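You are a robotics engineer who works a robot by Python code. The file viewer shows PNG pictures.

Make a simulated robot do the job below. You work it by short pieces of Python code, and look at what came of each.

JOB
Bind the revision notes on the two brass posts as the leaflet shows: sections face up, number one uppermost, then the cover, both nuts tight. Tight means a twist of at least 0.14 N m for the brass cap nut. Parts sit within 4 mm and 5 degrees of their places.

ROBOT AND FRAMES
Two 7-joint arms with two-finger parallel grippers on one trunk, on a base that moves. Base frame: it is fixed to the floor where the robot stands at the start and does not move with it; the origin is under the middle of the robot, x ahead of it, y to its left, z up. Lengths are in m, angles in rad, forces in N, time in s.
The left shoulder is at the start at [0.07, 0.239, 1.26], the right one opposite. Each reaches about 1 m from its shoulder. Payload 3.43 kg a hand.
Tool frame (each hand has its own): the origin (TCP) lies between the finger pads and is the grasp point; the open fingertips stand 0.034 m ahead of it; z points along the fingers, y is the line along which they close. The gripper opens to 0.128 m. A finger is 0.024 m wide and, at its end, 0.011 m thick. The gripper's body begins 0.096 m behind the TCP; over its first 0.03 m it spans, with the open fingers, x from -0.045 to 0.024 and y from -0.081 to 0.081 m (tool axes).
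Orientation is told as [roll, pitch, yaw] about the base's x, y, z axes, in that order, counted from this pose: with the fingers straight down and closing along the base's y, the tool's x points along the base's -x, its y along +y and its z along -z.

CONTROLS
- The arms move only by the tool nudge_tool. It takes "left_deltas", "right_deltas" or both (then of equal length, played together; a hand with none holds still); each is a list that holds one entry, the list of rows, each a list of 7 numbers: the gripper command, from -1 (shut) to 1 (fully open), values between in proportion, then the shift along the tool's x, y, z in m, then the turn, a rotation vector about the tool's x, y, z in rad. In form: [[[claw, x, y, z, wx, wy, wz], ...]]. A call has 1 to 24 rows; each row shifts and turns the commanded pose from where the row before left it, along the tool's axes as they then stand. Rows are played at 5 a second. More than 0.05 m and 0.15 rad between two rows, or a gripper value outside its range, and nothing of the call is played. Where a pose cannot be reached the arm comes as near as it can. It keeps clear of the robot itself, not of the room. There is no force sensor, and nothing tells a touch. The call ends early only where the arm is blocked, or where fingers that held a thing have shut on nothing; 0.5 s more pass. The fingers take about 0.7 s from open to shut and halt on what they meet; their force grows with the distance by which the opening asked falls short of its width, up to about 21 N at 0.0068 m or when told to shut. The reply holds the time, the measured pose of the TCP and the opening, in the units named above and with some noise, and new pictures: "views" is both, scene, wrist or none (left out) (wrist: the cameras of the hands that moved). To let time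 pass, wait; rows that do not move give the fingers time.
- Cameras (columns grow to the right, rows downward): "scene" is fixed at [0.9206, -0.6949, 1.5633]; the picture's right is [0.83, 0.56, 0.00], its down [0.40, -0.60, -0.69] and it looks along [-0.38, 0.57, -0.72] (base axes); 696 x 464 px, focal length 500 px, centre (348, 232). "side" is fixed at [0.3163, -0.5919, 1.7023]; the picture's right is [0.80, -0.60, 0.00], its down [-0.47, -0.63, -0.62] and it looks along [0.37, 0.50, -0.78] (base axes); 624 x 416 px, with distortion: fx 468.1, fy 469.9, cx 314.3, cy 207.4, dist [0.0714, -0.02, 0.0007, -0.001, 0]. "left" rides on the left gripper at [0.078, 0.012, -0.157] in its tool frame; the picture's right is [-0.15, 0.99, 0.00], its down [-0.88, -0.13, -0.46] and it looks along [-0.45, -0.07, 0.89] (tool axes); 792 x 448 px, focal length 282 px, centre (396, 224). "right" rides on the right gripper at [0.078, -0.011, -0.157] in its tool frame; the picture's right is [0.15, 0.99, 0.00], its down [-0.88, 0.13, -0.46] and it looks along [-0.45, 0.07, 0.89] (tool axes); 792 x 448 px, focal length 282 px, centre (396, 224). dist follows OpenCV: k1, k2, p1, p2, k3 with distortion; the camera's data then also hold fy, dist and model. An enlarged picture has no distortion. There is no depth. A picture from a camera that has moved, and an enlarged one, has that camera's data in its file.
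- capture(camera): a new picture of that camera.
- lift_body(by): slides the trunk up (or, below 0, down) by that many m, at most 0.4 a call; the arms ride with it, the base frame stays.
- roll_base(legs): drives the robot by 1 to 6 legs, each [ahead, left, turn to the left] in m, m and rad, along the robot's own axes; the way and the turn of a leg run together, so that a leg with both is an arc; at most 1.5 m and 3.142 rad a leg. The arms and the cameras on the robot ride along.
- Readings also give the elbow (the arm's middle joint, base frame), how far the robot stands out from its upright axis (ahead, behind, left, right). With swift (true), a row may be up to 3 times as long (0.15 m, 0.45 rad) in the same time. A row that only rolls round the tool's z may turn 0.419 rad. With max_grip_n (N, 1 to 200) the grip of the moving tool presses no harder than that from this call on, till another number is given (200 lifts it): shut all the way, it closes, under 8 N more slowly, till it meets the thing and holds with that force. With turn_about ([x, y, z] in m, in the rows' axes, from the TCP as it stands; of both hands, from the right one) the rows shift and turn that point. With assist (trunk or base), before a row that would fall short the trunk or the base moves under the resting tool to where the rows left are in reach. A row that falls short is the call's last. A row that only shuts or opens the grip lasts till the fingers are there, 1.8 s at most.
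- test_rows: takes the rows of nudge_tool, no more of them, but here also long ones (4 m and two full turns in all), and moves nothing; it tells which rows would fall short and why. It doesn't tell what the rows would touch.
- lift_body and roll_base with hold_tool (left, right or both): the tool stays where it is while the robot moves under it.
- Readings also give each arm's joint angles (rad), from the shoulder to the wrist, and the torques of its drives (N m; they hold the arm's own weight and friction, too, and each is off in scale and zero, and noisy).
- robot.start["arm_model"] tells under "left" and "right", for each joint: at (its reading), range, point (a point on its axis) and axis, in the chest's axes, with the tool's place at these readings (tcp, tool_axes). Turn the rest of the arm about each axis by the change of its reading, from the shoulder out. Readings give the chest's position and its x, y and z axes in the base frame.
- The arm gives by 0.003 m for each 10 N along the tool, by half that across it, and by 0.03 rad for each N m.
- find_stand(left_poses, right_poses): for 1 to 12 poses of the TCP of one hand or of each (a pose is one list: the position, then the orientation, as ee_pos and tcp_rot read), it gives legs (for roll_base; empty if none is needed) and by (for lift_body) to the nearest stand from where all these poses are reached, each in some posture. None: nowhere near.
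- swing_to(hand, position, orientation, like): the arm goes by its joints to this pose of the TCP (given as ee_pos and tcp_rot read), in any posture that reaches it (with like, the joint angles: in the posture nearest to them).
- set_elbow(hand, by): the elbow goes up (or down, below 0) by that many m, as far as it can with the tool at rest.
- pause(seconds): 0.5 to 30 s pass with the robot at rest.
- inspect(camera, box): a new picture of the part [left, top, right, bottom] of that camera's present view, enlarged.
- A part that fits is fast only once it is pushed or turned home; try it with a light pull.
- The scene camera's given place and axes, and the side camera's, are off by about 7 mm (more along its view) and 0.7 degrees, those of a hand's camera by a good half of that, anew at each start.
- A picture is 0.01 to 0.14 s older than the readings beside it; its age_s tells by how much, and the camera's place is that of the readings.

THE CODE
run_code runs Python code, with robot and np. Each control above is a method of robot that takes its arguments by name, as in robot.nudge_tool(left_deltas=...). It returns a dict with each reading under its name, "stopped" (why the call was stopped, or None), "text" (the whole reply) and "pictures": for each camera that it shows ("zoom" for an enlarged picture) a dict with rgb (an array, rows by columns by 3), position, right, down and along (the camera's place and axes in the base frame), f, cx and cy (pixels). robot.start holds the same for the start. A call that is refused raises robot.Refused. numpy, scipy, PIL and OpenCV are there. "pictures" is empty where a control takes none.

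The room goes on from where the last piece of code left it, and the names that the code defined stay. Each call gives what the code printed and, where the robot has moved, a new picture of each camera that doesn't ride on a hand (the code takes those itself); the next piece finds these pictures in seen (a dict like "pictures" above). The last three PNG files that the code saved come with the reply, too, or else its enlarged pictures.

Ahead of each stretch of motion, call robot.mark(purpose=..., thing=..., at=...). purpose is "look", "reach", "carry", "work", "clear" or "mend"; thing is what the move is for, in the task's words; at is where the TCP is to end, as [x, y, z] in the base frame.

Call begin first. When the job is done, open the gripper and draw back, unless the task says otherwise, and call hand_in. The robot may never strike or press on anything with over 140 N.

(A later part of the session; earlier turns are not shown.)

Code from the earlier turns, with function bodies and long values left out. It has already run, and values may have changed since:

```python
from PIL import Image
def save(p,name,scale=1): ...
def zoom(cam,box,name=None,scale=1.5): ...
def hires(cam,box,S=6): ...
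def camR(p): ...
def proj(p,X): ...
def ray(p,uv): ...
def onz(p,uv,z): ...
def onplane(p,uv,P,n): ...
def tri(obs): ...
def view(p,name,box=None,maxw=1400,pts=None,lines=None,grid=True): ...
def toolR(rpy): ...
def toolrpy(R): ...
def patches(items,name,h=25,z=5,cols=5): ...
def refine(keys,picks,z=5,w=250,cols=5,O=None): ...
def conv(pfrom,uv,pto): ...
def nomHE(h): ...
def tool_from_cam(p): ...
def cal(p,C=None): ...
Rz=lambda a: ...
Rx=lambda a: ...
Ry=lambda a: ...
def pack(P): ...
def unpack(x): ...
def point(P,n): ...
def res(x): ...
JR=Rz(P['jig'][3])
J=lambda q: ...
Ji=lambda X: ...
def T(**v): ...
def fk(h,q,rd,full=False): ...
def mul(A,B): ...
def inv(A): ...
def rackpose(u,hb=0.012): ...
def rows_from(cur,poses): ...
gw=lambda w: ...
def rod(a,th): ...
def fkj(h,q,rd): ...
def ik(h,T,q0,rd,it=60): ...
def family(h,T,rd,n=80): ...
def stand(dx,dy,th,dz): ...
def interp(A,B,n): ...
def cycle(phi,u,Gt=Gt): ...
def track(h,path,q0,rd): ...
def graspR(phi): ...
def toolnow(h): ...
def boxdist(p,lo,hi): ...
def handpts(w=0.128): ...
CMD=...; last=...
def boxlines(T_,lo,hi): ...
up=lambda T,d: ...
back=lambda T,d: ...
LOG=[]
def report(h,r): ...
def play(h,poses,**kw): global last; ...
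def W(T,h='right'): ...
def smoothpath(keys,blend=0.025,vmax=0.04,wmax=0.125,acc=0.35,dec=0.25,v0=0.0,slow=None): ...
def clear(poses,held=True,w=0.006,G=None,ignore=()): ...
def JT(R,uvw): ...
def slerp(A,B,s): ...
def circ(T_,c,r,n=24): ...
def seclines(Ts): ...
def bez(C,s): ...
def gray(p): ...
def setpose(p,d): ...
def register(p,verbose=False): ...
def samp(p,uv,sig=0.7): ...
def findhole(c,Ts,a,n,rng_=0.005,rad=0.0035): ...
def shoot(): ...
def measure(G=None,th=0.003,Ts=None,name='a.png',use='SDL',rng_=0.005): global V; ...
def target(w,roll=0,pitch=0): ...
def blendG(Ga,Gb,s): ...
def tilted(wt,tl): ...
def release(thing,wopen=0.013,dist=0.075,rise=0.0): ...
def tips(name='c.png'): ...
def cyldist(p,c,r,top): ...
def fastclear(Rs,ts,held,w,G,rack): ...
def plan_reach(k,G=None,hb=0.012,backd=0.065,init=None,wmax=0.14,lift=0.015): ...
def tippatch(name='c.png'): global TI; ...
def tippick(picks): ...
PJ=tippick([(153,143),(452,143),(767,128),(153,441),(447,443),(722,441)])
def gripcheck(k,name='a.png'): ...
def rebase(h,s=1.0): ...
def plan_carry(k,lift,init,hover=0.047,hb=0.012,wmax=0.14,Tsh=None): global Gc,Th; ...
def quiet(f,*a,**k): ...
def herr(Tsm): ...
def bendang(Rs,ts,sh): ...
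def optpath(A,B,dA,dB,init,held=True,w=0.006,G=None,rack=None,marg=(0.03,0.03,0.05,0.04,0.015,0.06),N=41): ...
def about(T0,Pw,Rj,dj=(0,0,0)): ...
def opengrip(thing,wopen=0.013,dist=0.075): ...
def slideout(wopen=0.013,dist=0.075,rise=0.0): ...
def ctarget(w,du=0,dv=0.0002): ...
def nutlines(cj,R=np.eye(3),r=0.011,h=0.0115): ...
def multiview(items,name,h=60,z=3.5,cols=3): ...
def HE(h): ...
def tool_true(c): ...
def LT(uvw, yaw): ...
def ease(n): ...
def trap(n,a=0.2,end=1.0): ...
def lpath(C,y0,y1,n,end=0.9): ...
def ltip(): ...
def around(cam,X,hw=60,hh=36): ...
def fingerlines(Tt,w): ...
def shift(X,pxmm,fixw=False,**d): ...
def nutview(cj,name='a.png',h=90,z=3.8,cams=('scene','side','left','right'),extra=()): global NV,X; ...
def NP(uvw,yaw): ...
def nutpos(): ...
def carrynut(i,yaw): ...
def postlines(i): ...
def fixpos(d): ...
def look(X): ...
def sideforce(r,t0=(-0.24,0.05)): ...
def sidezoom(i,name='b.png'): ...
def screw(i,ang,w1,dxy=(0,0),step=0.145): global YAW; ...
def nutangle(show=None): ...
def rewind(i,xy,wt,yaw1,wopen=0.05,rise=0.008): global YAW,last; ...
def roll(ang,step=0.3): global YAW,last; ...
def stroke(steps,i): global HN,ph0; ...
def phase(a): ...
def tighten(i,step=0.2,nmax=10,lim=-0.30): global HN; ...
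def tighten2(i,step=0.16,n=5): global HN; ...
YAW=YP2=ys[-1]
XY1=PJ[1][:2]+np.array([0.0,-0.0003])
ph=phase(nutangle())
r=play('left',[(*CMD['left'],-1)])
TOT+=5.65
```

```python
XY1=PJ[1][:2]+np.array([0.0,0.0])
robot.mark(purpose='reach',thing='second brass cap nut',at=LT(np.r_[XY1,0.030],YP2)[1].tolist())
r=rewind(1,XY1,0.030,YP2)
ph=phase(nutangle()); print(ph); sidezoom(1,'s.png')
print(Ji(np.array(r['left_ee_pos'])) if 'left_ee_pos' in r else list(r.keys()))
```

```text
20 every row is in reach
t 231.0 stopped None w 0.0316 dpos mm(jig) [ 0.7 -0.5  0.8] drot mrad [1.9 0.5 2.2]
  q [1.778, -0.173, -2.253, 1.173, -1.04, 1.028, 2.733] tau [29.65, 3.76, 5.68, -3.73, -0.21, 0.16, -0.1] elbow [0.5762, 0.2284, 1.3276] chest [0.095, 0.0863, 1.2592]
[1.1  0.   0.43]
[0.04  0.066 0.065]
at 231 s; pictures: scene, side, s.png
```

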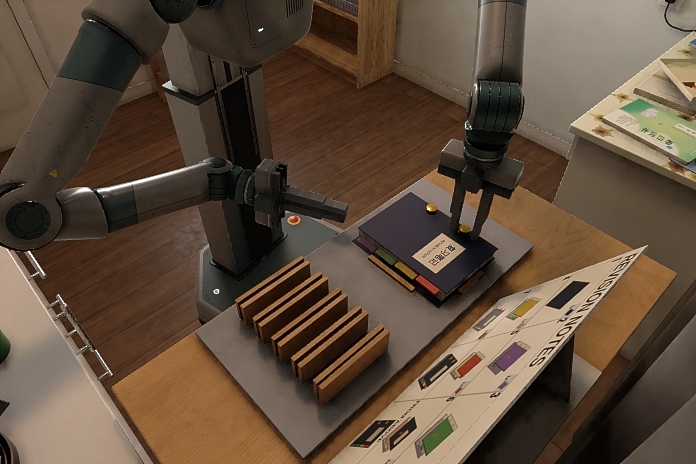

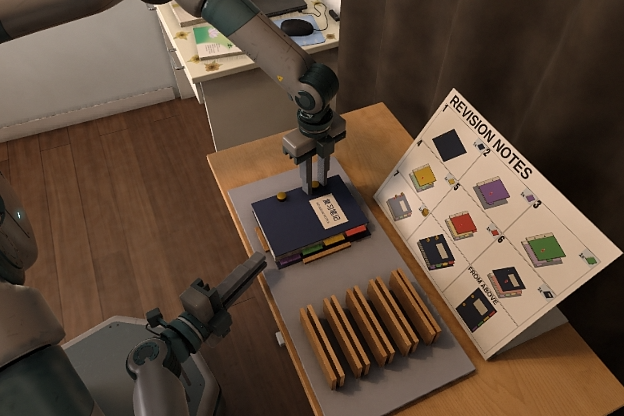

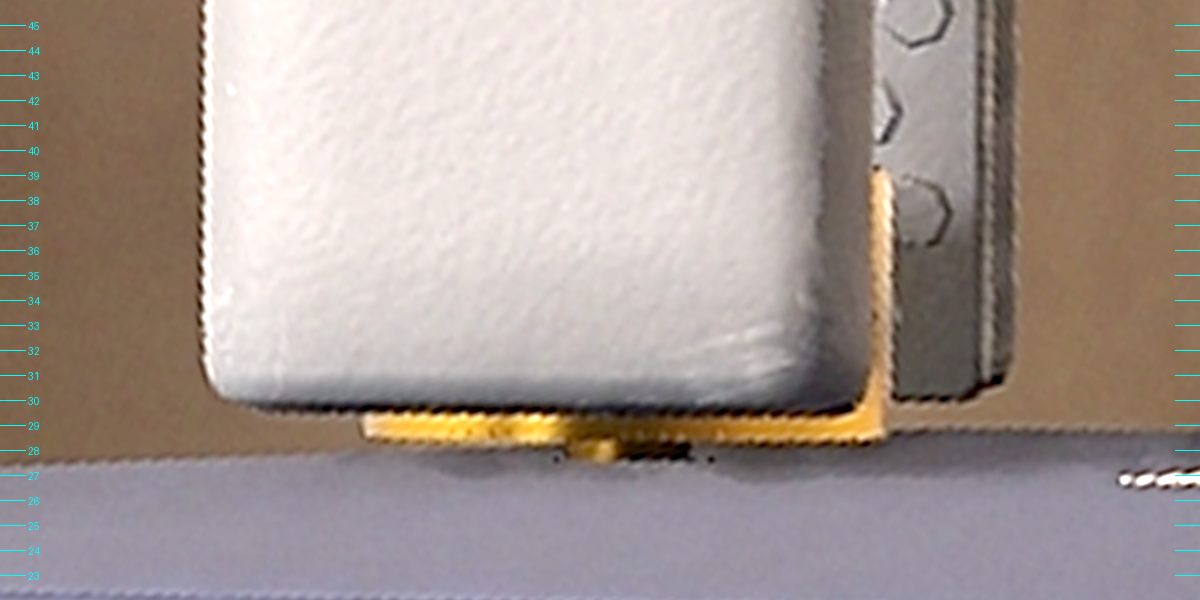

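```python
r=play('left',[(*LT(np.r_[XY1,0.0308],YAW),-1)])
robot.mark(purpose='work',thing='second brass cap nut',at=CMD['left'][1].tolist())
y0=YAW; print(stroke([4.2,1.42],1)); TOT+=y0-YAW; print(TOT)
```

```text
t 231.6 stopped None w 0.0199 dpos mm(jig) [ 0.6 -0.3  0.1] drot mrad [0.7 1.2 1.2]
  q [1.778, -0.173, -2.251, 1.171, -1.038, 1.03, 2.731] tau [31.01, 3.51, 6.19, -4.81, -0.46, -0.08, -0.08] elbow [0.5712, 0.2296, 1.3263] chest [0.095, 0.0863, 1.2592]
[1.   0.3  0.43]
t 236.1 stopped None w 0.0199 dpos mm(jig) [-0.2 -1.2  0.1] drot mrad [2.1 0.7 6. ]
  q [1.604, -0.072, -1.911, 1.176, -1.407, 1.267, -1.365] tau [33.96, 2.48, 9.27, -1.78, -0.24, 0.29, -0.09] elbow [0.5845, 0.2664, 1.2609] chest [0.0956, 0.0862, 1.2588]
lever [[0.354, 0.076, 0.568], [-0.363, -0.195, -0.064], [-0.218, -0.138, -0.001], [-0.145, 0.228, -0.0]] push on post (u,v) N [-0.5  0.8]
[1.   0.3  0.43]
t 237.8 stopped None w 0.0199 dpos mm(jig) [ 1.1 -0.4  1.3] drot mrad [-1.  2. -2.]
  q [1.566, -0.058, -1.84, 1.178, -1.473, 1.318, -2.787] tau [33.43, 2.36, 9.83, -1.22, -0.82, -0.09, -0.08] elbow [0.5864, 0.2702, 1.2486] chest [0.0952, 0.0864, 1.2588]
lever [[0.353, 0.076, 0.568], [-0.342, -0.21, -0.041], [-0.222, -0.139, -0.001], [-0.143, 0.229, -0.0]] push on post (u,v) N [2.2 0.7]
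[1.1  0.3  0.43]
False
22.52
at 238 s; pictures: scene, side, a.png, b.png
```

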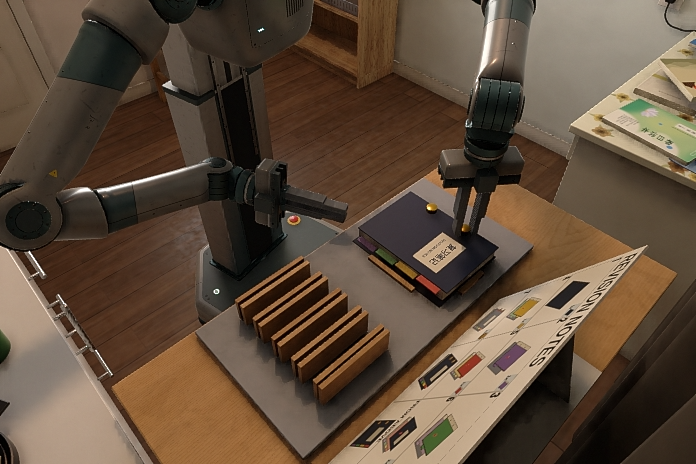

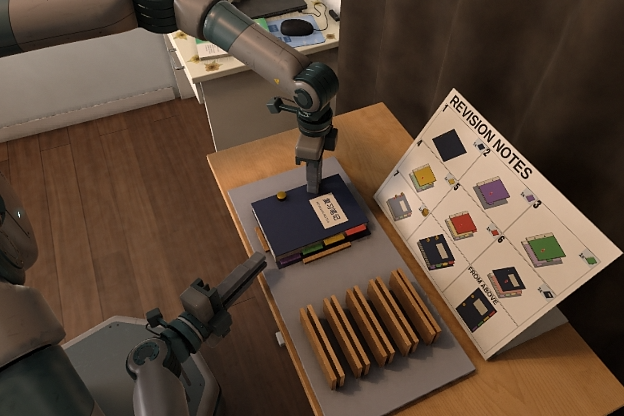

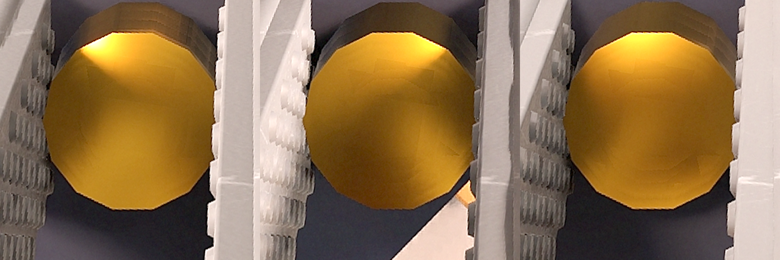

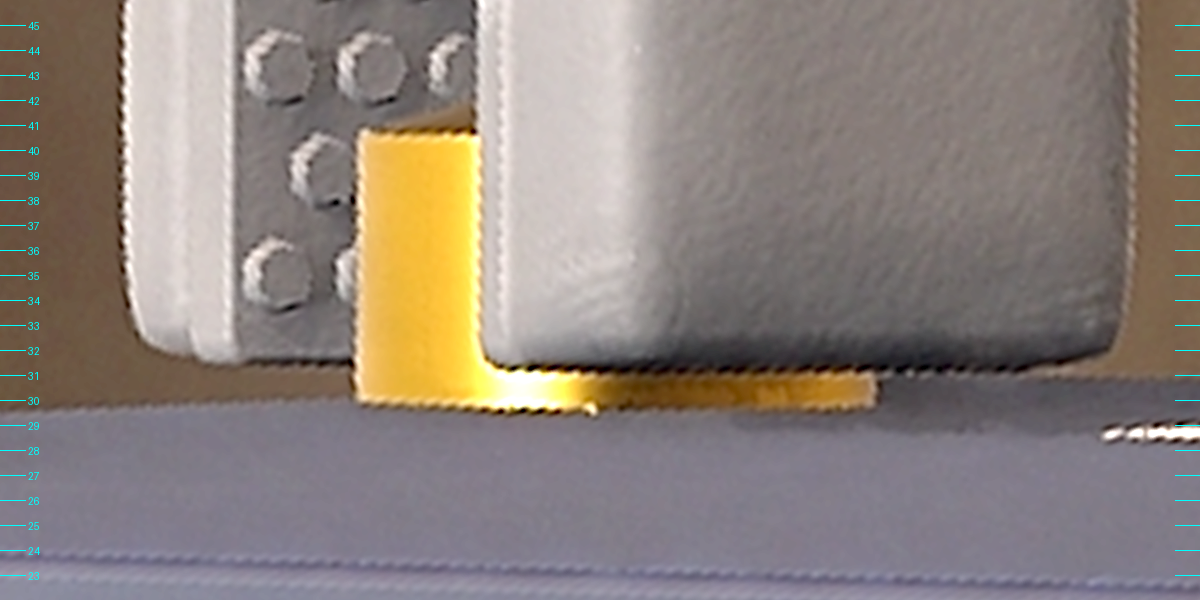

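```python
def rewind2(xy,wt,yaw1,down=0.002,wopen=0.05,rise=0.007):
    global YAW,last
    g=gw(wopen); T0=CMD['left']; w0=ltip()[2]
    T1=(T0[0],T0[1]-[0,0,down])
    poses=[(*T1,-1),(*T1,-1),(*T1,g)]
    poses+=[(*LT(np.r_[xy,w0+rise*0.5],YAW+0.06),g),(*LT(np.r_[xy,w0+rise],YAW+0.205),g)]
    a,b=YAW+0.205,yaw1-0.2; n=int(np.ceil((b-a)/0.38+0.7)); inc=np.ones(n); inc[0]=inc[-1]=0.68
    poses+=[(*LT(np.r_[xy,w0+rise],a+(b-a)*s),g) for s in np.cumsum(inc)/inc.sum()]
    g2=gw(0.032)
    poses+=[(*LT(np.r_[xy,wt+(w0+rise-wt)*0.45],yaw1-0.055),g2),(*LT(np.r_[xy,wt],yaw1),g2)]
    rows=np.array(rows_from(T0,poses)); rows[np.abs(rows)<1e-9]=0
    tx=robot.test_rows(left_deltas=[rows.tolist()])['text']; print(len(rows),tx); assert tx.startswith('every')
    r=robot.nudge_tool(left_deltas=[rows.tolist()]); CMD['left']=poses[-1][:2]; last=r; LOG.append(('left',CMD['left'],r)); report('left',r); YAW=yaw1
    return r
robot.mark(purpose='reach',thing='second brass cap nut',at=LT(np.r_[XY1,0.030],4.2)[1].tolist())
r=rewind2(XY1,0.030,4.2)
ph=phase(nutangle()); print(ph); sidezoom(1,'s.png'); view(hires('scene',[345,165,520,310]),'b.png',maxw=1050)
```

```text
20 every row is in reach
t 243.3 stopped None w 0.0318 dpos mm(jig) [-0.9 -0.1  1.1] drot mrad [ 1.6 -1.5  7.2]
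  q [1.754, -0.148, -2.197, 1.183, -1.107, 1.061, 2.215] tau [29.25, 3.4, 5.64, -2.91, -0.29, 0.03, 0.02] elbow [0.5762, 0.2395, 1.3184] chest [0.094, 0.086, 1.2601]
[2.4  1.   0.12]
at 243 s; pictures: scene, side, s.png, b.png
```

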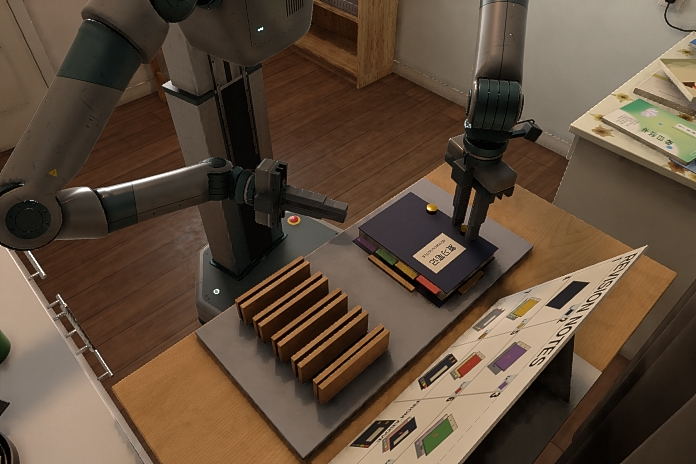

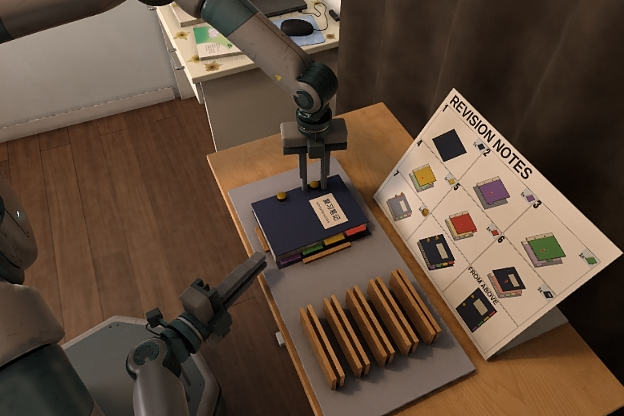

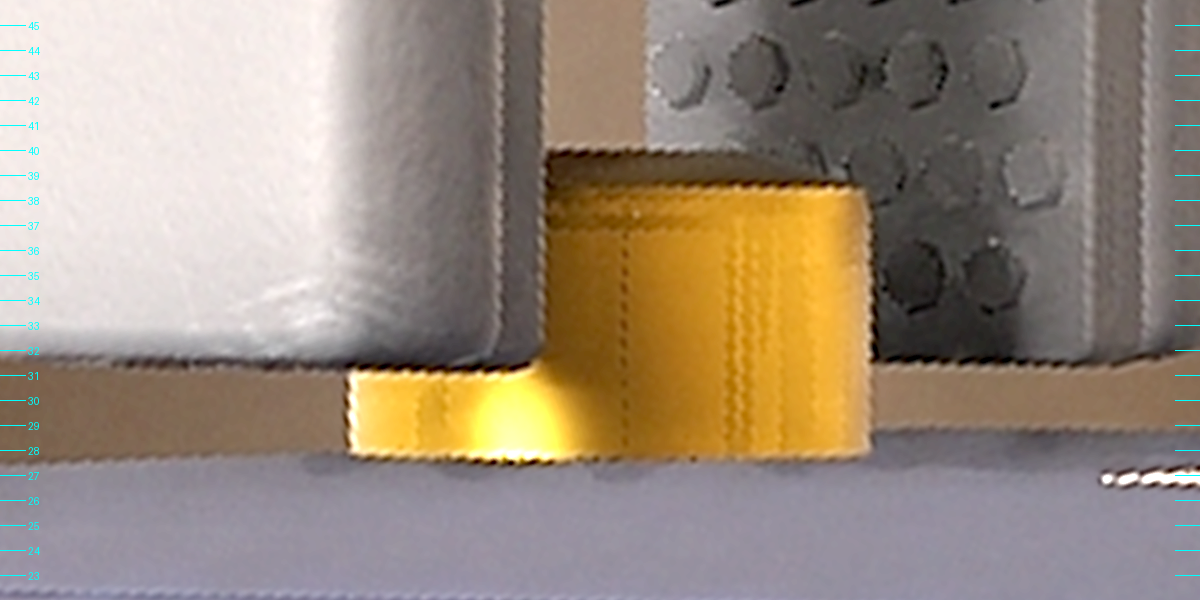

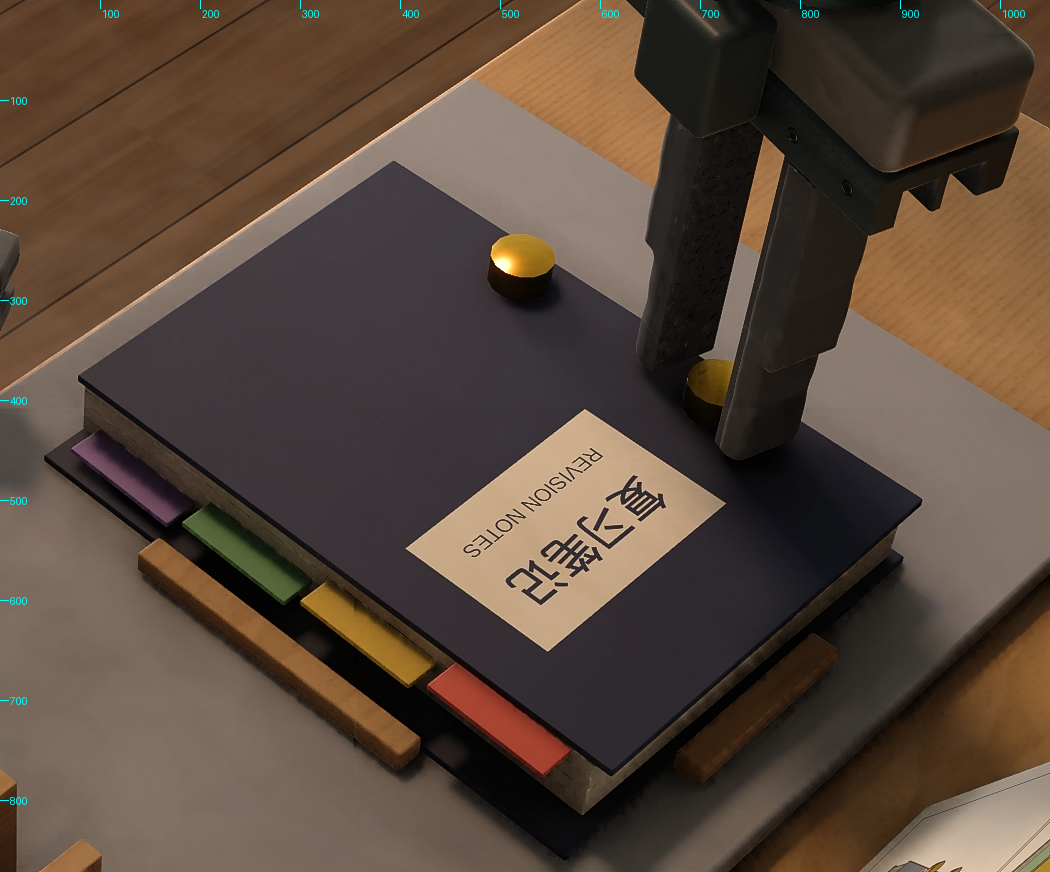

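```python
R_,t_=CMD['left']
r=play('left',[(R_,t_+R_@np.array([0.0008,0.0005,0.001]),-1)])
robot.mark(purpose='work',thing='second brass cap nut',at=(CMD['left'][1]-[0,0,0.001]).tolist())
p0=phase(nutangle()); print(p0)
inc=[0.14,0.3,0.3,0.3,0.3,0.16]
rows=[[-1,0,0,0.001 if k==0 else 0,0,0,a] for k,a in enumerate(inc)]
r=robot.nudge_tool(left_deltas=[rows]); YAW-=sum(inc); TOT+=sum(inc)
R_,t_=CMD['left']; CMD['left']=(R_@Rz(sum(inc)),t_+R_[:,2]*0.001); last=r; report('left',r); sideforce(r)
print(phase(nutangle())); sidezoom(1)
```

```text
t 244.0 stopped None w 0.0202 dpos mm(jig) [-1.1 -0.8  1.8] drot mrad [ 1.6 -1.5  7.2]
  q [1.752, -0.15, -2.197, 1.176, -1.107, 1.063, 2.211] tau [28.55, 4.65, 4.87, -3.89, -0.62, 0.18, -0.1] elbow [0.5772, 0.2378, 1.317] chest [0.0959, 0.0866, 1.2611]
[2.3  0.5  0.12]
t 245.8 stopped None w 0.0202 dpos mm(jig) [-1.  -0.5  3.5] drot mrad [ 3.9 -0.9 11. ]
  q [1.67, -0.101, -2.04, 1.175, -1.283, 1.175, 0.764] tau [27.6, 2.95, 6.01, -2.24, -0.7, -0.4, -0.08] elbow [0.5835, 0.2558, 1.2859] chest [0.0957, 0.0869, 1.2611]
lever [[0.355, 0.076, 0.57], [-0.397, -0.165, -0.104], [-0.207, -0.138, -0.002], [-0.15, 0.225, -0.0]] push on post (u,v) N [ 2.5 -0.4]
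[2.2  0.5  0.14]
at 246 s; pictures: scene, side, b.png
```

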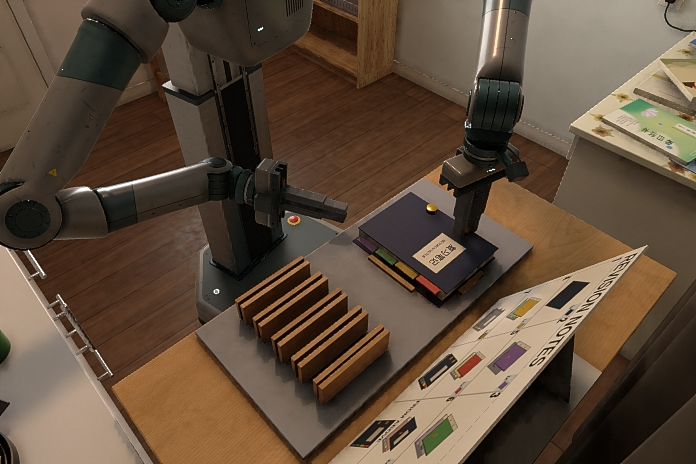

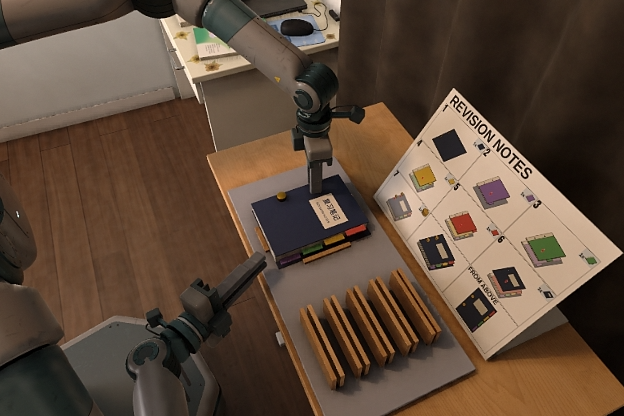

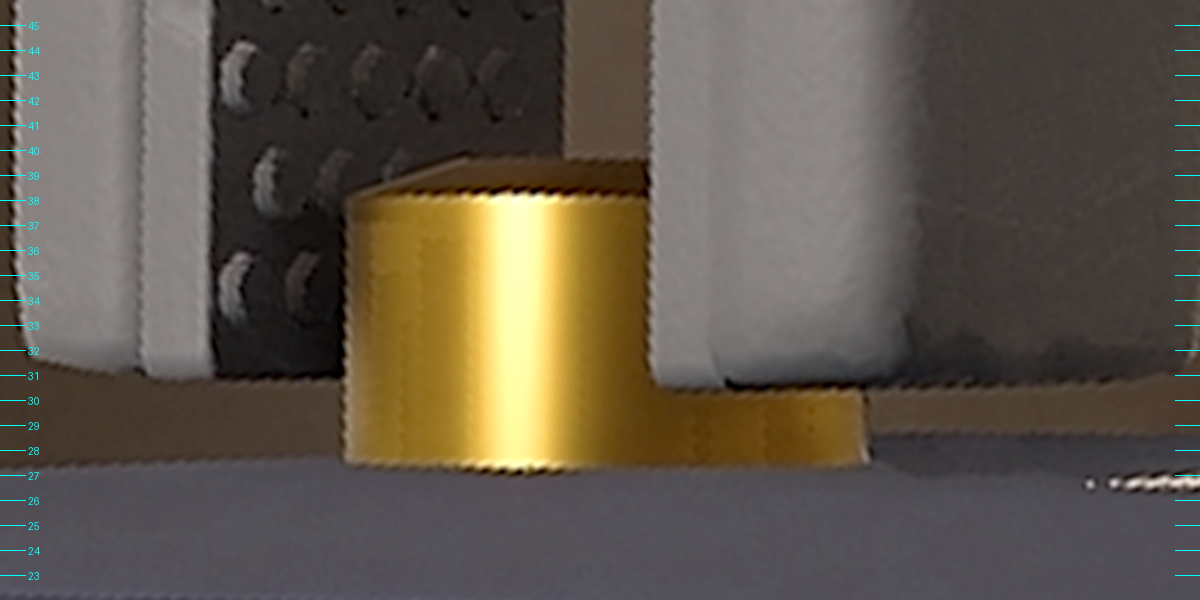

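```python
y0=YAW; print(stroke([0.6,0.4,0.33,0.33,0.33,0.33],1)); TOT+=y0-YAW; print(TOT)
```

```text
[2.2  0.5  0.13]
t 247.0 stopped None w 0.0202 dpos mm(jig) [-0.8 -0.4  3.4] drot mrad [ 4.8 -3.7  5. ]
  q [1.642, -0.091, -1.99, 1.173, -1.333, 1.211, 0.168] tau [27.79, 2.64, 6.11, -2.32, -0.71, -0.03, -0.11] elbow [0.5868, 0.2599, 1.2752] chest [0.0957, 0.0869, 1.261]
lever [[0.356, 0.076, 0.569], [-0.385, -0.178, -0.088], [-0.212, -0.138, -0.001], [-0.147, 0.226, -0.0]] push on post (u,v) N [1.7 0.8]
[2.1  0.2  0.12]
t 248.2 stopped None w 0.0202 dpos mm(jig) [-0.5 -0.4  3.3] drot mrad [ 4.8 -1.5  3. ]
  q [1.627, -0.082, -1.962, 1.171, -1.361, 1.232, -0.229] tau [27.68, 3.93, 5.02, -1.63, -0.89, 0.45, -0.15] elbow [0.5862, 0.2625, 1.2704] chest [0.0957, 0.0865, 1.2611]
lever [[0.355, 0.076, 0.57], [-0.376, -0.186, -0.08], [-0.213, -0.139, -0.002], [-0.147, 0.226, -0.0]] push on post (u,v) N [1.3 2.6]
[1.9  0.4  0.12]
t 249.4 stopped None w 0.0203 dpos mm(jig) [-1.  -0.8  3.5] drot mrad [ 3.   0.1 12. ]
  q [1.628, -0.082, -1.96, 1.171, -1.36, 1.234, -0.552] tau [27.94, 2.54, 5.11, -0.75, -0.49, 0.23, -0.24] elbow [0.5862, 0.2625, 1.2704] chest [0.0957, 0.0869, 1.2596]
lever [[0.354, 0.076, 0.57], [-0.376, -0.186, -0.079], [-0.214, -0.139, -0.001], [-0.147, 0.226, -0.0]] push on post (u,v) N [0.5 1.1]
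[2.   0.4  0.12]
True
25.35
at 249 s; pictures: scene, side, a.png, b.png
```

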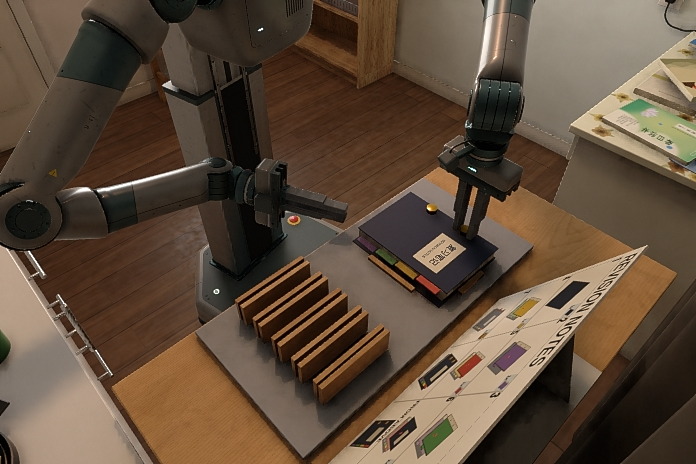

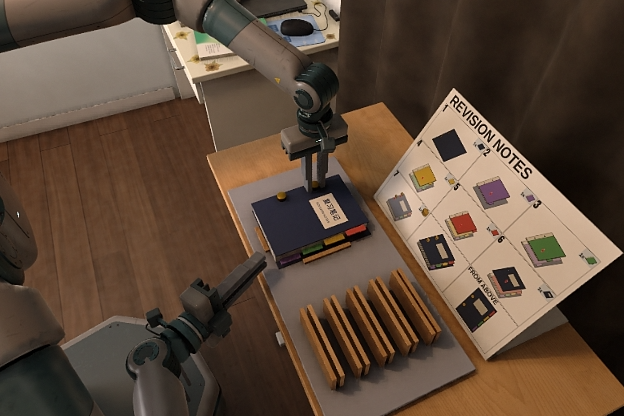

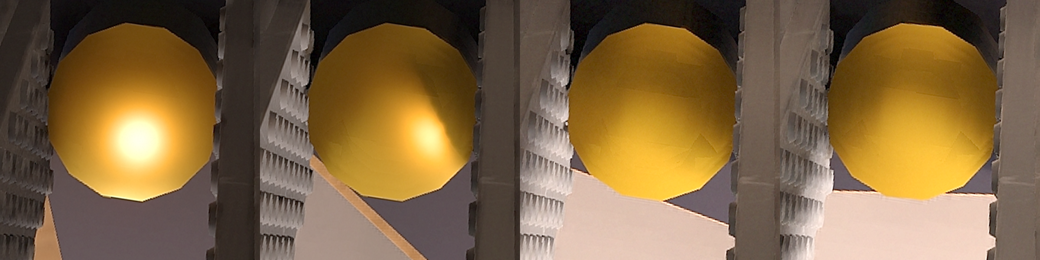

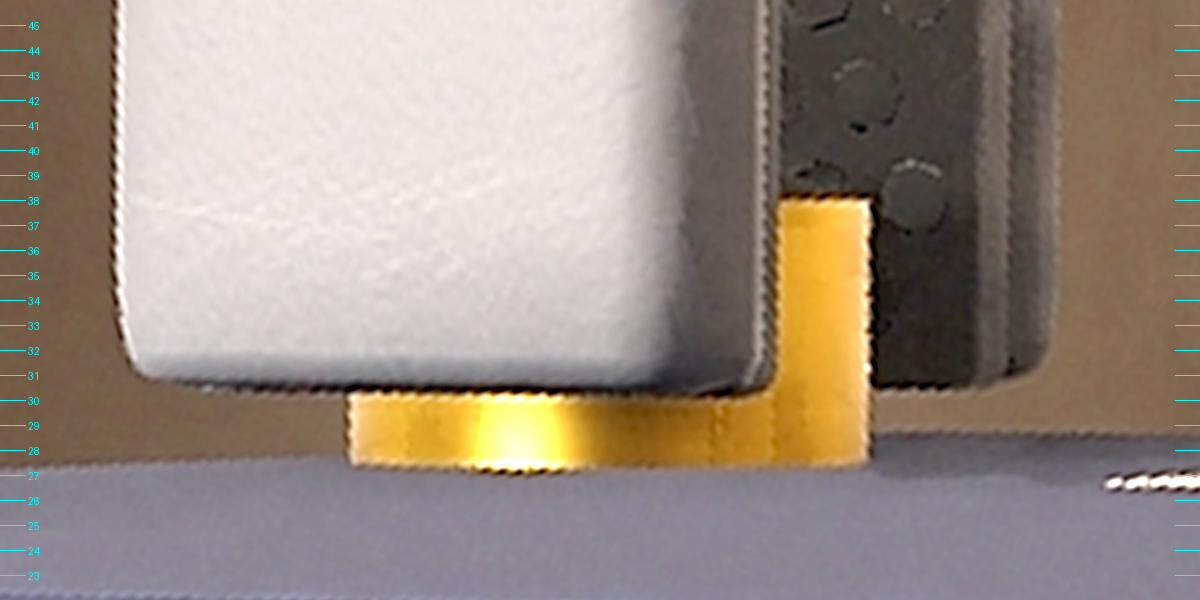

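```python
print([robot.capture(camera='left').get('left_joint torques',[None]*7)[6] for _ in range(5)])
y0=YAW; print(tighten2(1,step=0.16,n=2)); TOT+=y0-YAW
```

```text
[None, None, None, None, None]
tau [28.24, 1.73, 6.57, -2.32, -0.82, -0.43, -0.11] w 0.0203 nut advanced -0.02 place [1.5 0.3] q7 -0.716 None
tau [29.07, 2.2, 7.12, -1.7, -0.71, -0.24, -0.18] w 0.0199 nut advanced 0.02 place [1.3 0.3] q7 -0.873 None
[(-0.11, np.float64(-0.0187999999999999)), (-0.18, np.float64(0.01999999999999999))]
at 251 s; pictures: scene, side, a.png, b.png
```

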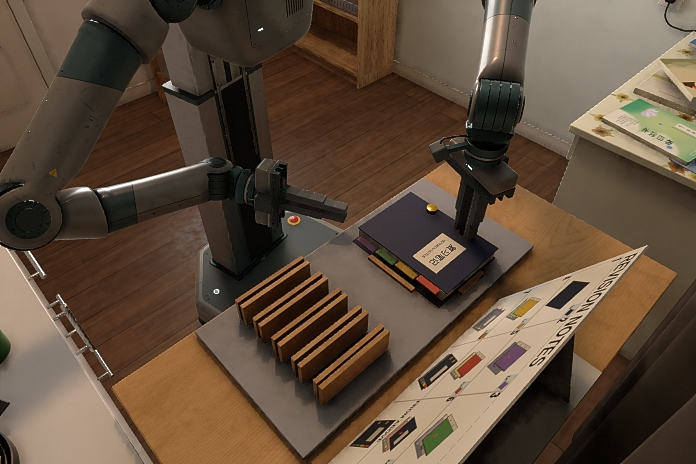

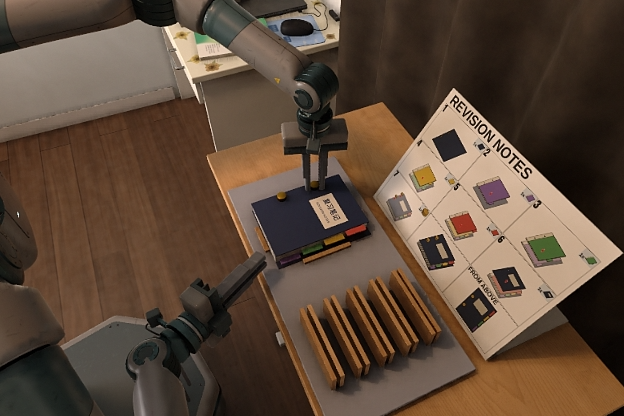

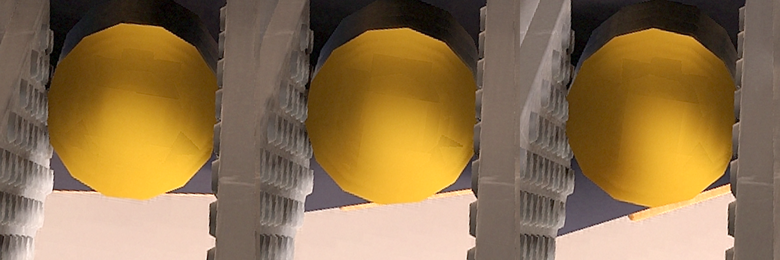

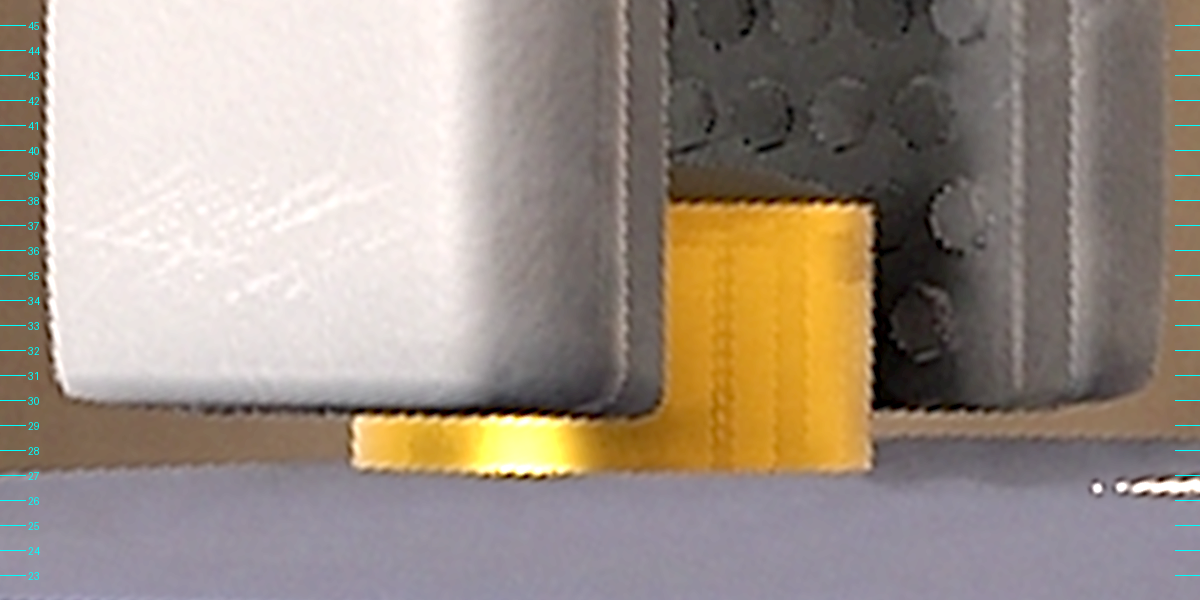

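```python
report('left',last)
for h,c,r in LOG:
    if h=='left' and r['left_width']<0.022:
        print(round(r['time'],1) if 'time' in r else '', r['left_width'], r['left_joint angles'][6], r['left_joint torques'][6], r['left_joint torques'][0])
```

```text
t 251.2 stopped None w 0.0199 dpos mm(jig) [-0.2  0.3  2.4] drot mrad [-3.8  1.2 11. ]
  q [1.614, -0.077, -1.937, 1.171, -1.379, 1.244, -0.873] tau [29.07, 2.2, 7.12, -1.7, -0.71, -0.24, -0.18] elbow [0.5874, 0.2657, 1.2682] chest [0.0957, 0.087, 1.2596]
 0.0202 2.538 -0.02 28.89
 0.0202 2.855 0.02 27.12
 0.0202 2.857 0.0 26.66
 0.0202 2.852 -0.01 28.53
 0.0202 2.852 -0.05 26.17
 0.0202 1.412 -0.06 26.17
 0.0202 -1.164 -0.09 24.16
 0.0202 -1.738 -0.11 25.41
 0.0202 -2.309 -0.08 24.71
 0.0202 -2.885 -0.09 24.36
 0.0202 2.843 0.02 26.81
 0.0202 1.756 -0.08 26.8
 0.0202 0.644 -0.07 27.78
 0.0202 -0.487 -0.11 28.65
 0.0202 -1.628 -0.09 28.39
 0.02 -2.782 -0.09 29.08
 0.0196 2.833 -0.09 26.37
 0.0196 0.625 -0.08 27.04
 0.0196 -0.501 -0.06 26.41
 0.0196 -1.293 -0.12 25.65
 0.0196 -2.044 -0.07 25.67
 0.0196 -2.791 -0.06 25.5
 0.0204 2.843 0.01 27.07
 0.0204 2.29 -0.09 27.23
 0.0204 1.721 -0.08 26.94
 0.0204 1.141 -0.08 28.4
 0.0204 0.552 -0.11 30.16
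 0.0204 -0.045 -0.14 29.62
 0.0204 -0.637 -0.13 30.24
 0.0204 -1.237 -0.08 29.21
 0.0204 -1.84 -0.1 31.24
 0.0204 -2.435 -0.09 29.89
 0.0204 -2.784 -0.11 29.96
 0.0196 1.691 -0.08 26.53
 0.0196 1.302 -0.06 26.32
 0.0196 0.983 -0.07 26.72
 0.0196 0.66 -0.13 26.46
 0.0196 0.335 -0.13 25.51
 0.0196 0.01 -0.13 26.21
 0.0196 -0.316 -0.18 26.28
 0.0197 -0.517 -0.2 26.22
 0.0198 -0.667 -0.27 25.37
 0.0201 -0.82 -0.2 25.5
 0.0202 -0.981 -0.21 27.05
 0.0197 -1.143 -0.15 26.09
 0.0199 -1.3 -0.29 26.66
 0.0203 -0.574 -0.04 30.71
 0.0203 2.749 -0.04 29.4
 0.0203 2.742 -0.01 29.34
 0.0203 2.744 0.03 30.01
 0.0203 -2.759 -0.06 30.89
 0.0197 2.749 0.02 29.53
 0.0197 -2.813 -0.1 29.14
 0.0198 2.749 0.0 29.11
 0.0198 -2.812 -0.08 27.49
 0.0199 2.731 -0.08 31.01
 0.0199 -1.365 -0.09 33.96
 0.0199 -2.787 -0.08 33.43
 0.0202 2.211 -0.1 28.55
 0.0202 0.168 -0.11 27.79
 0.0202 -0.229 -0.15 27.68
 0.0203 -0.552 -0.24 27.94
 0.0203 -0.716 -0.11 28.24
 0.0199 -0.873 -0.18 29.07
at 251 s; pictures: none, as the robot has not moved
```

```python
pp=phase(nutangle())
r=robot.nudge_tool(left_deltas=[[[-1,0,0,-0.001,0,0,0.08],[-1,0,0,0,0,0,0.08]]]); YAW-=0.16
R_,t_=CMD['left']; CMD['left']=(R_@Rz(0.16),t_-R_[:,2]*0.001); last=r; report('left',r)
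ph=phase(nutangle()); print(pp,ph)
print(tighten2(1,step=0.16,n=1))
```

```text
t 252.2 stopped None w 0.0197 dpos mm(jig) [-0.2  0.2  1.4] drot mrad [ 3.1 -0.4  9. ]
  q [1.609, -0.077, -1.929, 1.169, -1.391, 1.257, -1.031] tau [30.18, 1.08, 7.74, -2.06, -0.77, -0.19, -0.21] elbow [0.5857, 0.2667, 1.2651] chest [0.0959, 0.087, 1.2595]
[1.3  0.3  0.25] [1.4  0.3  0.03]
tau [29.67, 1.99, 7.05, -0.4, -0.23, 0.37, -0.23] w 0.0198 nut advanced 0.07 place [2.1 0.2] q7 -1.185 None
[(-0.23, np.float64(0.07119999999999996))]
at 253 s; pictures: scene, side, a.png, b.png
```

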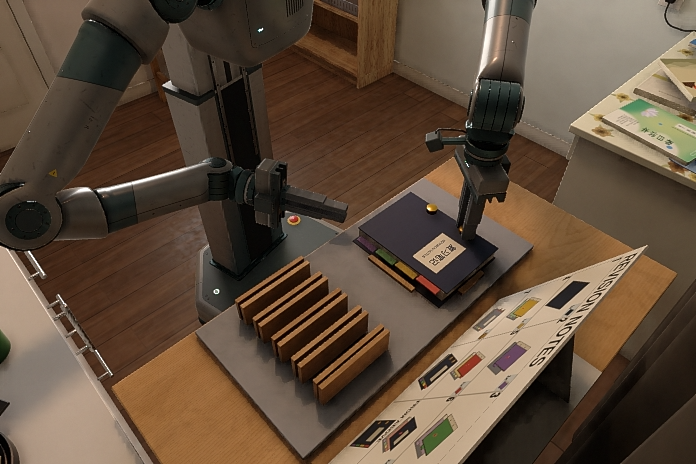

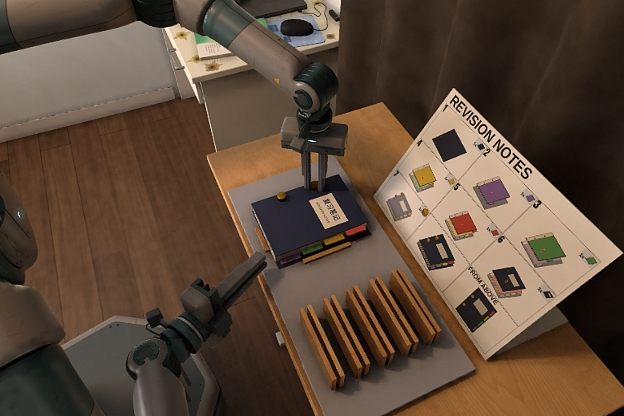

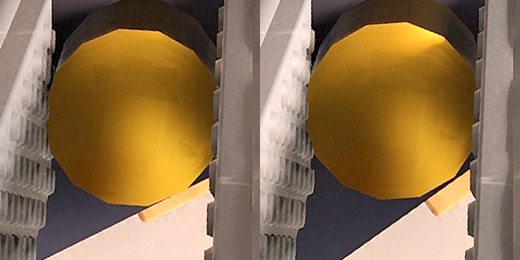

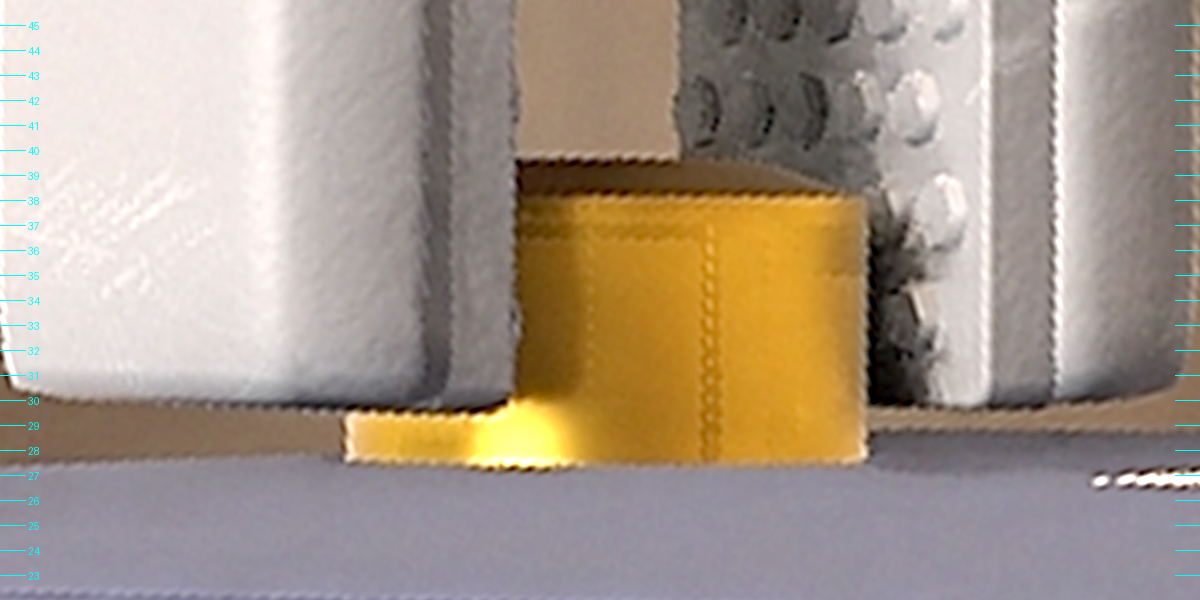

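```python
print(tighten2(1,step=0.14,n=1))
```

```text
tau [28.86, 1.51, 7.2, -0.48, -0.09, 0.66, -0.24] w 0.0203 nut advanced 0.03 place [2.4 0.3] q7 -1.326 None
[(-0.24, np.float64(0.030000000000000027))]
at 254 s; pictures: scene, side, a.png, b.png
```

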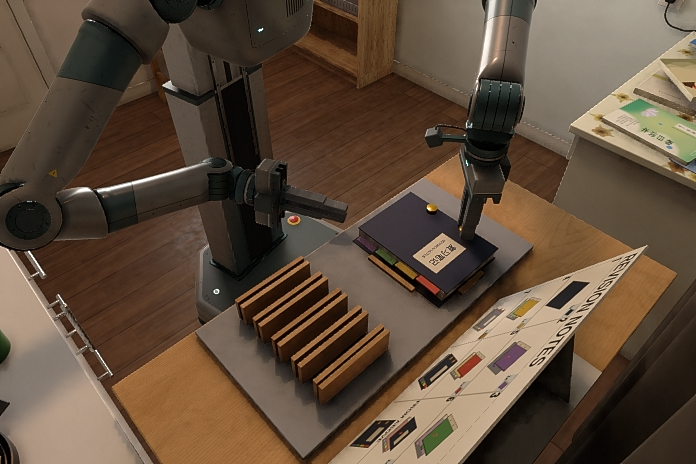

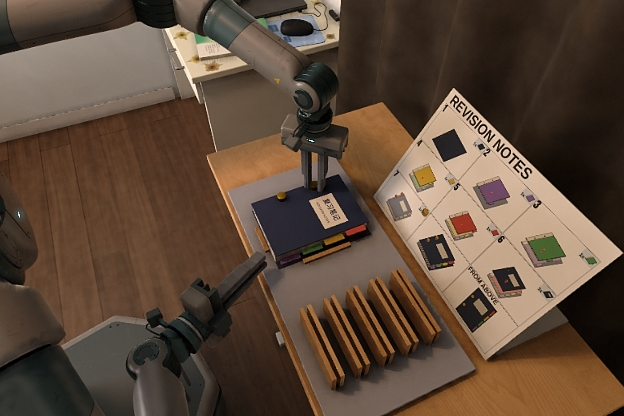

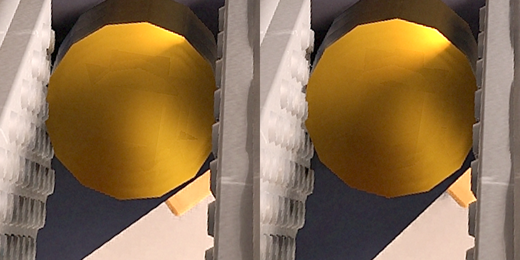

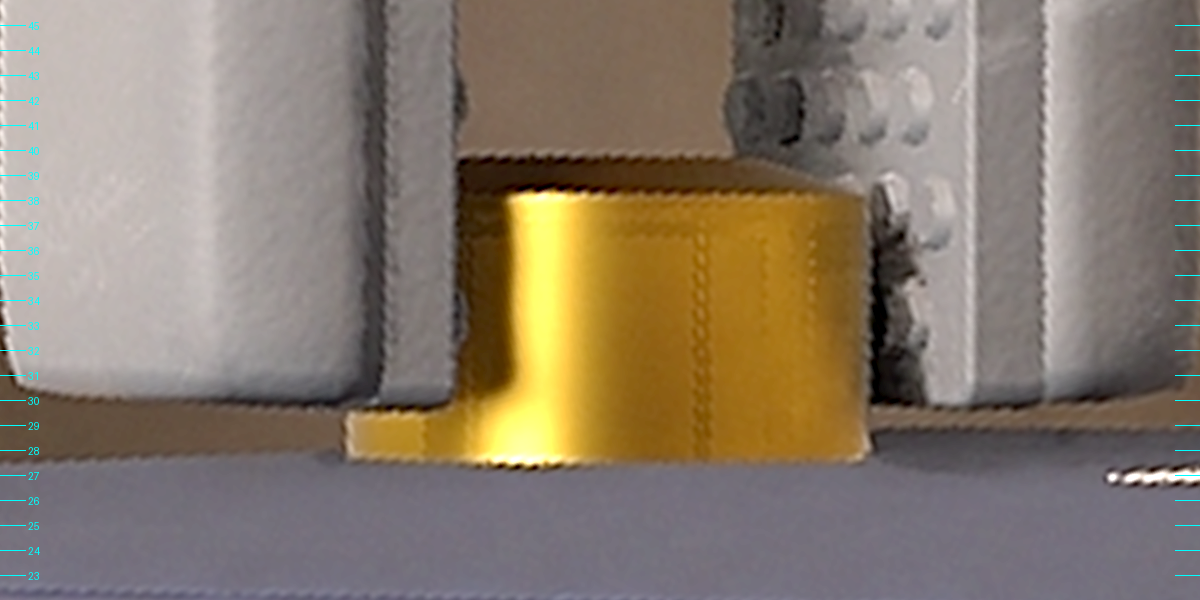

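```python
for h,c,r in LOG[-6:]:
    report(h,r) if False else None
    sideforce(r)
R_=CMD['left'][0]; print('tool x,y in jig',JR.T@R_[:,0],JR.T@R_[:,1])
free=[-0.06,-0.09,-0.11,-0.08,-0.09,-0.08,-0.07,-0.11,-0.09,-0.09,-0.08,-0.06,-0.12,-0.07,-0.06,-0.06,-0.1,-0.08,-0.09,-0.08]
print(np.mean(free),np.std(free))
print([(r['left_joint angles'][6],r['left_joint torques'][6]) for h,c,r in LOG if h=='left' and r['left_width']>0.022])
a=[r['left_joint torques'][6] for h,c,r in LOG if h=='right']; print(np.mean(a),np.std(a),a)
```

```text
lever [[0.355, 0.076, 0.57], [-0.376, -0.186, -0.08], [-0.213, -0.139, -0.002], [-0.147, 0.226, -0.0]] push on post (u,v) N [1.3 2.6]
lever [[0.354, 0.076, 0.57], [-0.376, -0.186, -0.079], [-0.214, -0.139, -0.001], [-0.147, 0.226, -0.0]] push on post (u,v) N [0.5 1.1]
lever [[0.355, 0.076, 0.57], [-0.372, -0.189, -0.076], [-0.214, -0.14, -0.001], [-0.147, 0.226, -0.001]] push on post (u,v) N [ 2.9 -0.2]
lever [[0.355, 0.076, 0.569], [-0.371, -0.191, -0.072], [-0.215, -0.139, 0.0], [-0.147, 0.227, -0.002]] push on post (u,v) N [2.1 0.1]
lever [[0.354, 0.076, 0.569], [-0.366, -0.196, -0.066], [-0.217, -0.138, -0.001], [-0.145, 0.228, -0.002]] push on post (u,v) N [-0.7  1. ]
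lever [[0.356, 0.076, 0.569], [-0.363, -0.198, -0.063], [-0.217, -0.139, -0.001], [-0.145, 0.228, -0.001]] push on post (u,v) N [-1.7  1.6]
tool x,y in jig [-0.695 -0.719  0.   ] [-0.719  0.695  0.   ]
-0.0835 0.017109938632268673
[(2.627, 0.0), (2.531, -0.02), (2.532, -0.01), (2.845, -0.08), (2.829, -0.07), (2.845, 0.0), (1.689, -0.07), (-1.311, 0.01), (-0.567, -0.04), (-0.571, -0.01), (2.745, -0.02), (2.751, -0.06), (2.733, -0.1), (2.215, 0.02)]
-0.038 0.024718414188616554 [-0.05, -0.04, -0.06, -0.02, -0.04, -0.02, -0.05, 0.01, -0.04, 0.0, -0.08, -0.01, -0.03, -0.05, -0.01, -0.03, -0.07, -0.06, -0.02, -0.05, -0.01, 0.01, -0.04, -0.08, -0.05, -0.05, -0.02, -0.02, -0.05, 0.01, -0.02, -0.06, -0.06, -0.08, -0.04, -0.04, -0.04, -0.02, -0.07, -0.07]
at 254 s; pictures: none, as the robot has not moved
```

```python
sidezoom(0,'s.png')
print(CMD['left'][1],CMD['right'][1]); print(CMD['right'][0]); print(last['right_joint angles'],last['right_width'])
RR,tr=CMD['right']
for d in ([-0.05,-0.10,0.08],[-0.03,-0.12,0.10],[-0.06,-0.14,0.08],[0.0,-0.15,0.12]):
    rows=rows_from(CMD['right'],[(RR,tr+np.array(d)*s,1) for s in np.linspace(0.125,1,8)])
    print(d,robot.test_rows(right_deltas=[rows])['text'])
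```

```text
[ 0.734 -0.027  0.926] [ 0.499 -0.138  0.913]
[[-0.313  0.036  0.949]
 [ 0.94   0.155  0.304]
 [-0.136  0.987 -0.083]]
[0.091, 1.098, -1.286, 2.395, 1.874, 1.035, 0.087] 0.0091
[-0.05, -0.1, 0.08] right hand would fall short: row 7, 8 (row 7: joint 4 at its end (1 is at the shoulder); short by 0.018 m and 0.0 rad; the last pose is in reach with the trunk moved by 0.05 m; with assist the robot looks for a place from which the rows are in reach)
[-0.03, -0.12, 0.1] right hand would fall short: row 6, 8 (row 6: joint 4 at its end (1 is at the shoulder); short by 0.011 m and 0.0 rad; the last pose is in reach with the trunk moved by 0.05 m; with assist the robot looks for a place from which the rows are in reach)
[-0.06, -0.14, 0.08] every row is in reach
[0.0, -0.15, 0.12] every row is in reach
at 254 s; pictures: scene, side, s.png
```

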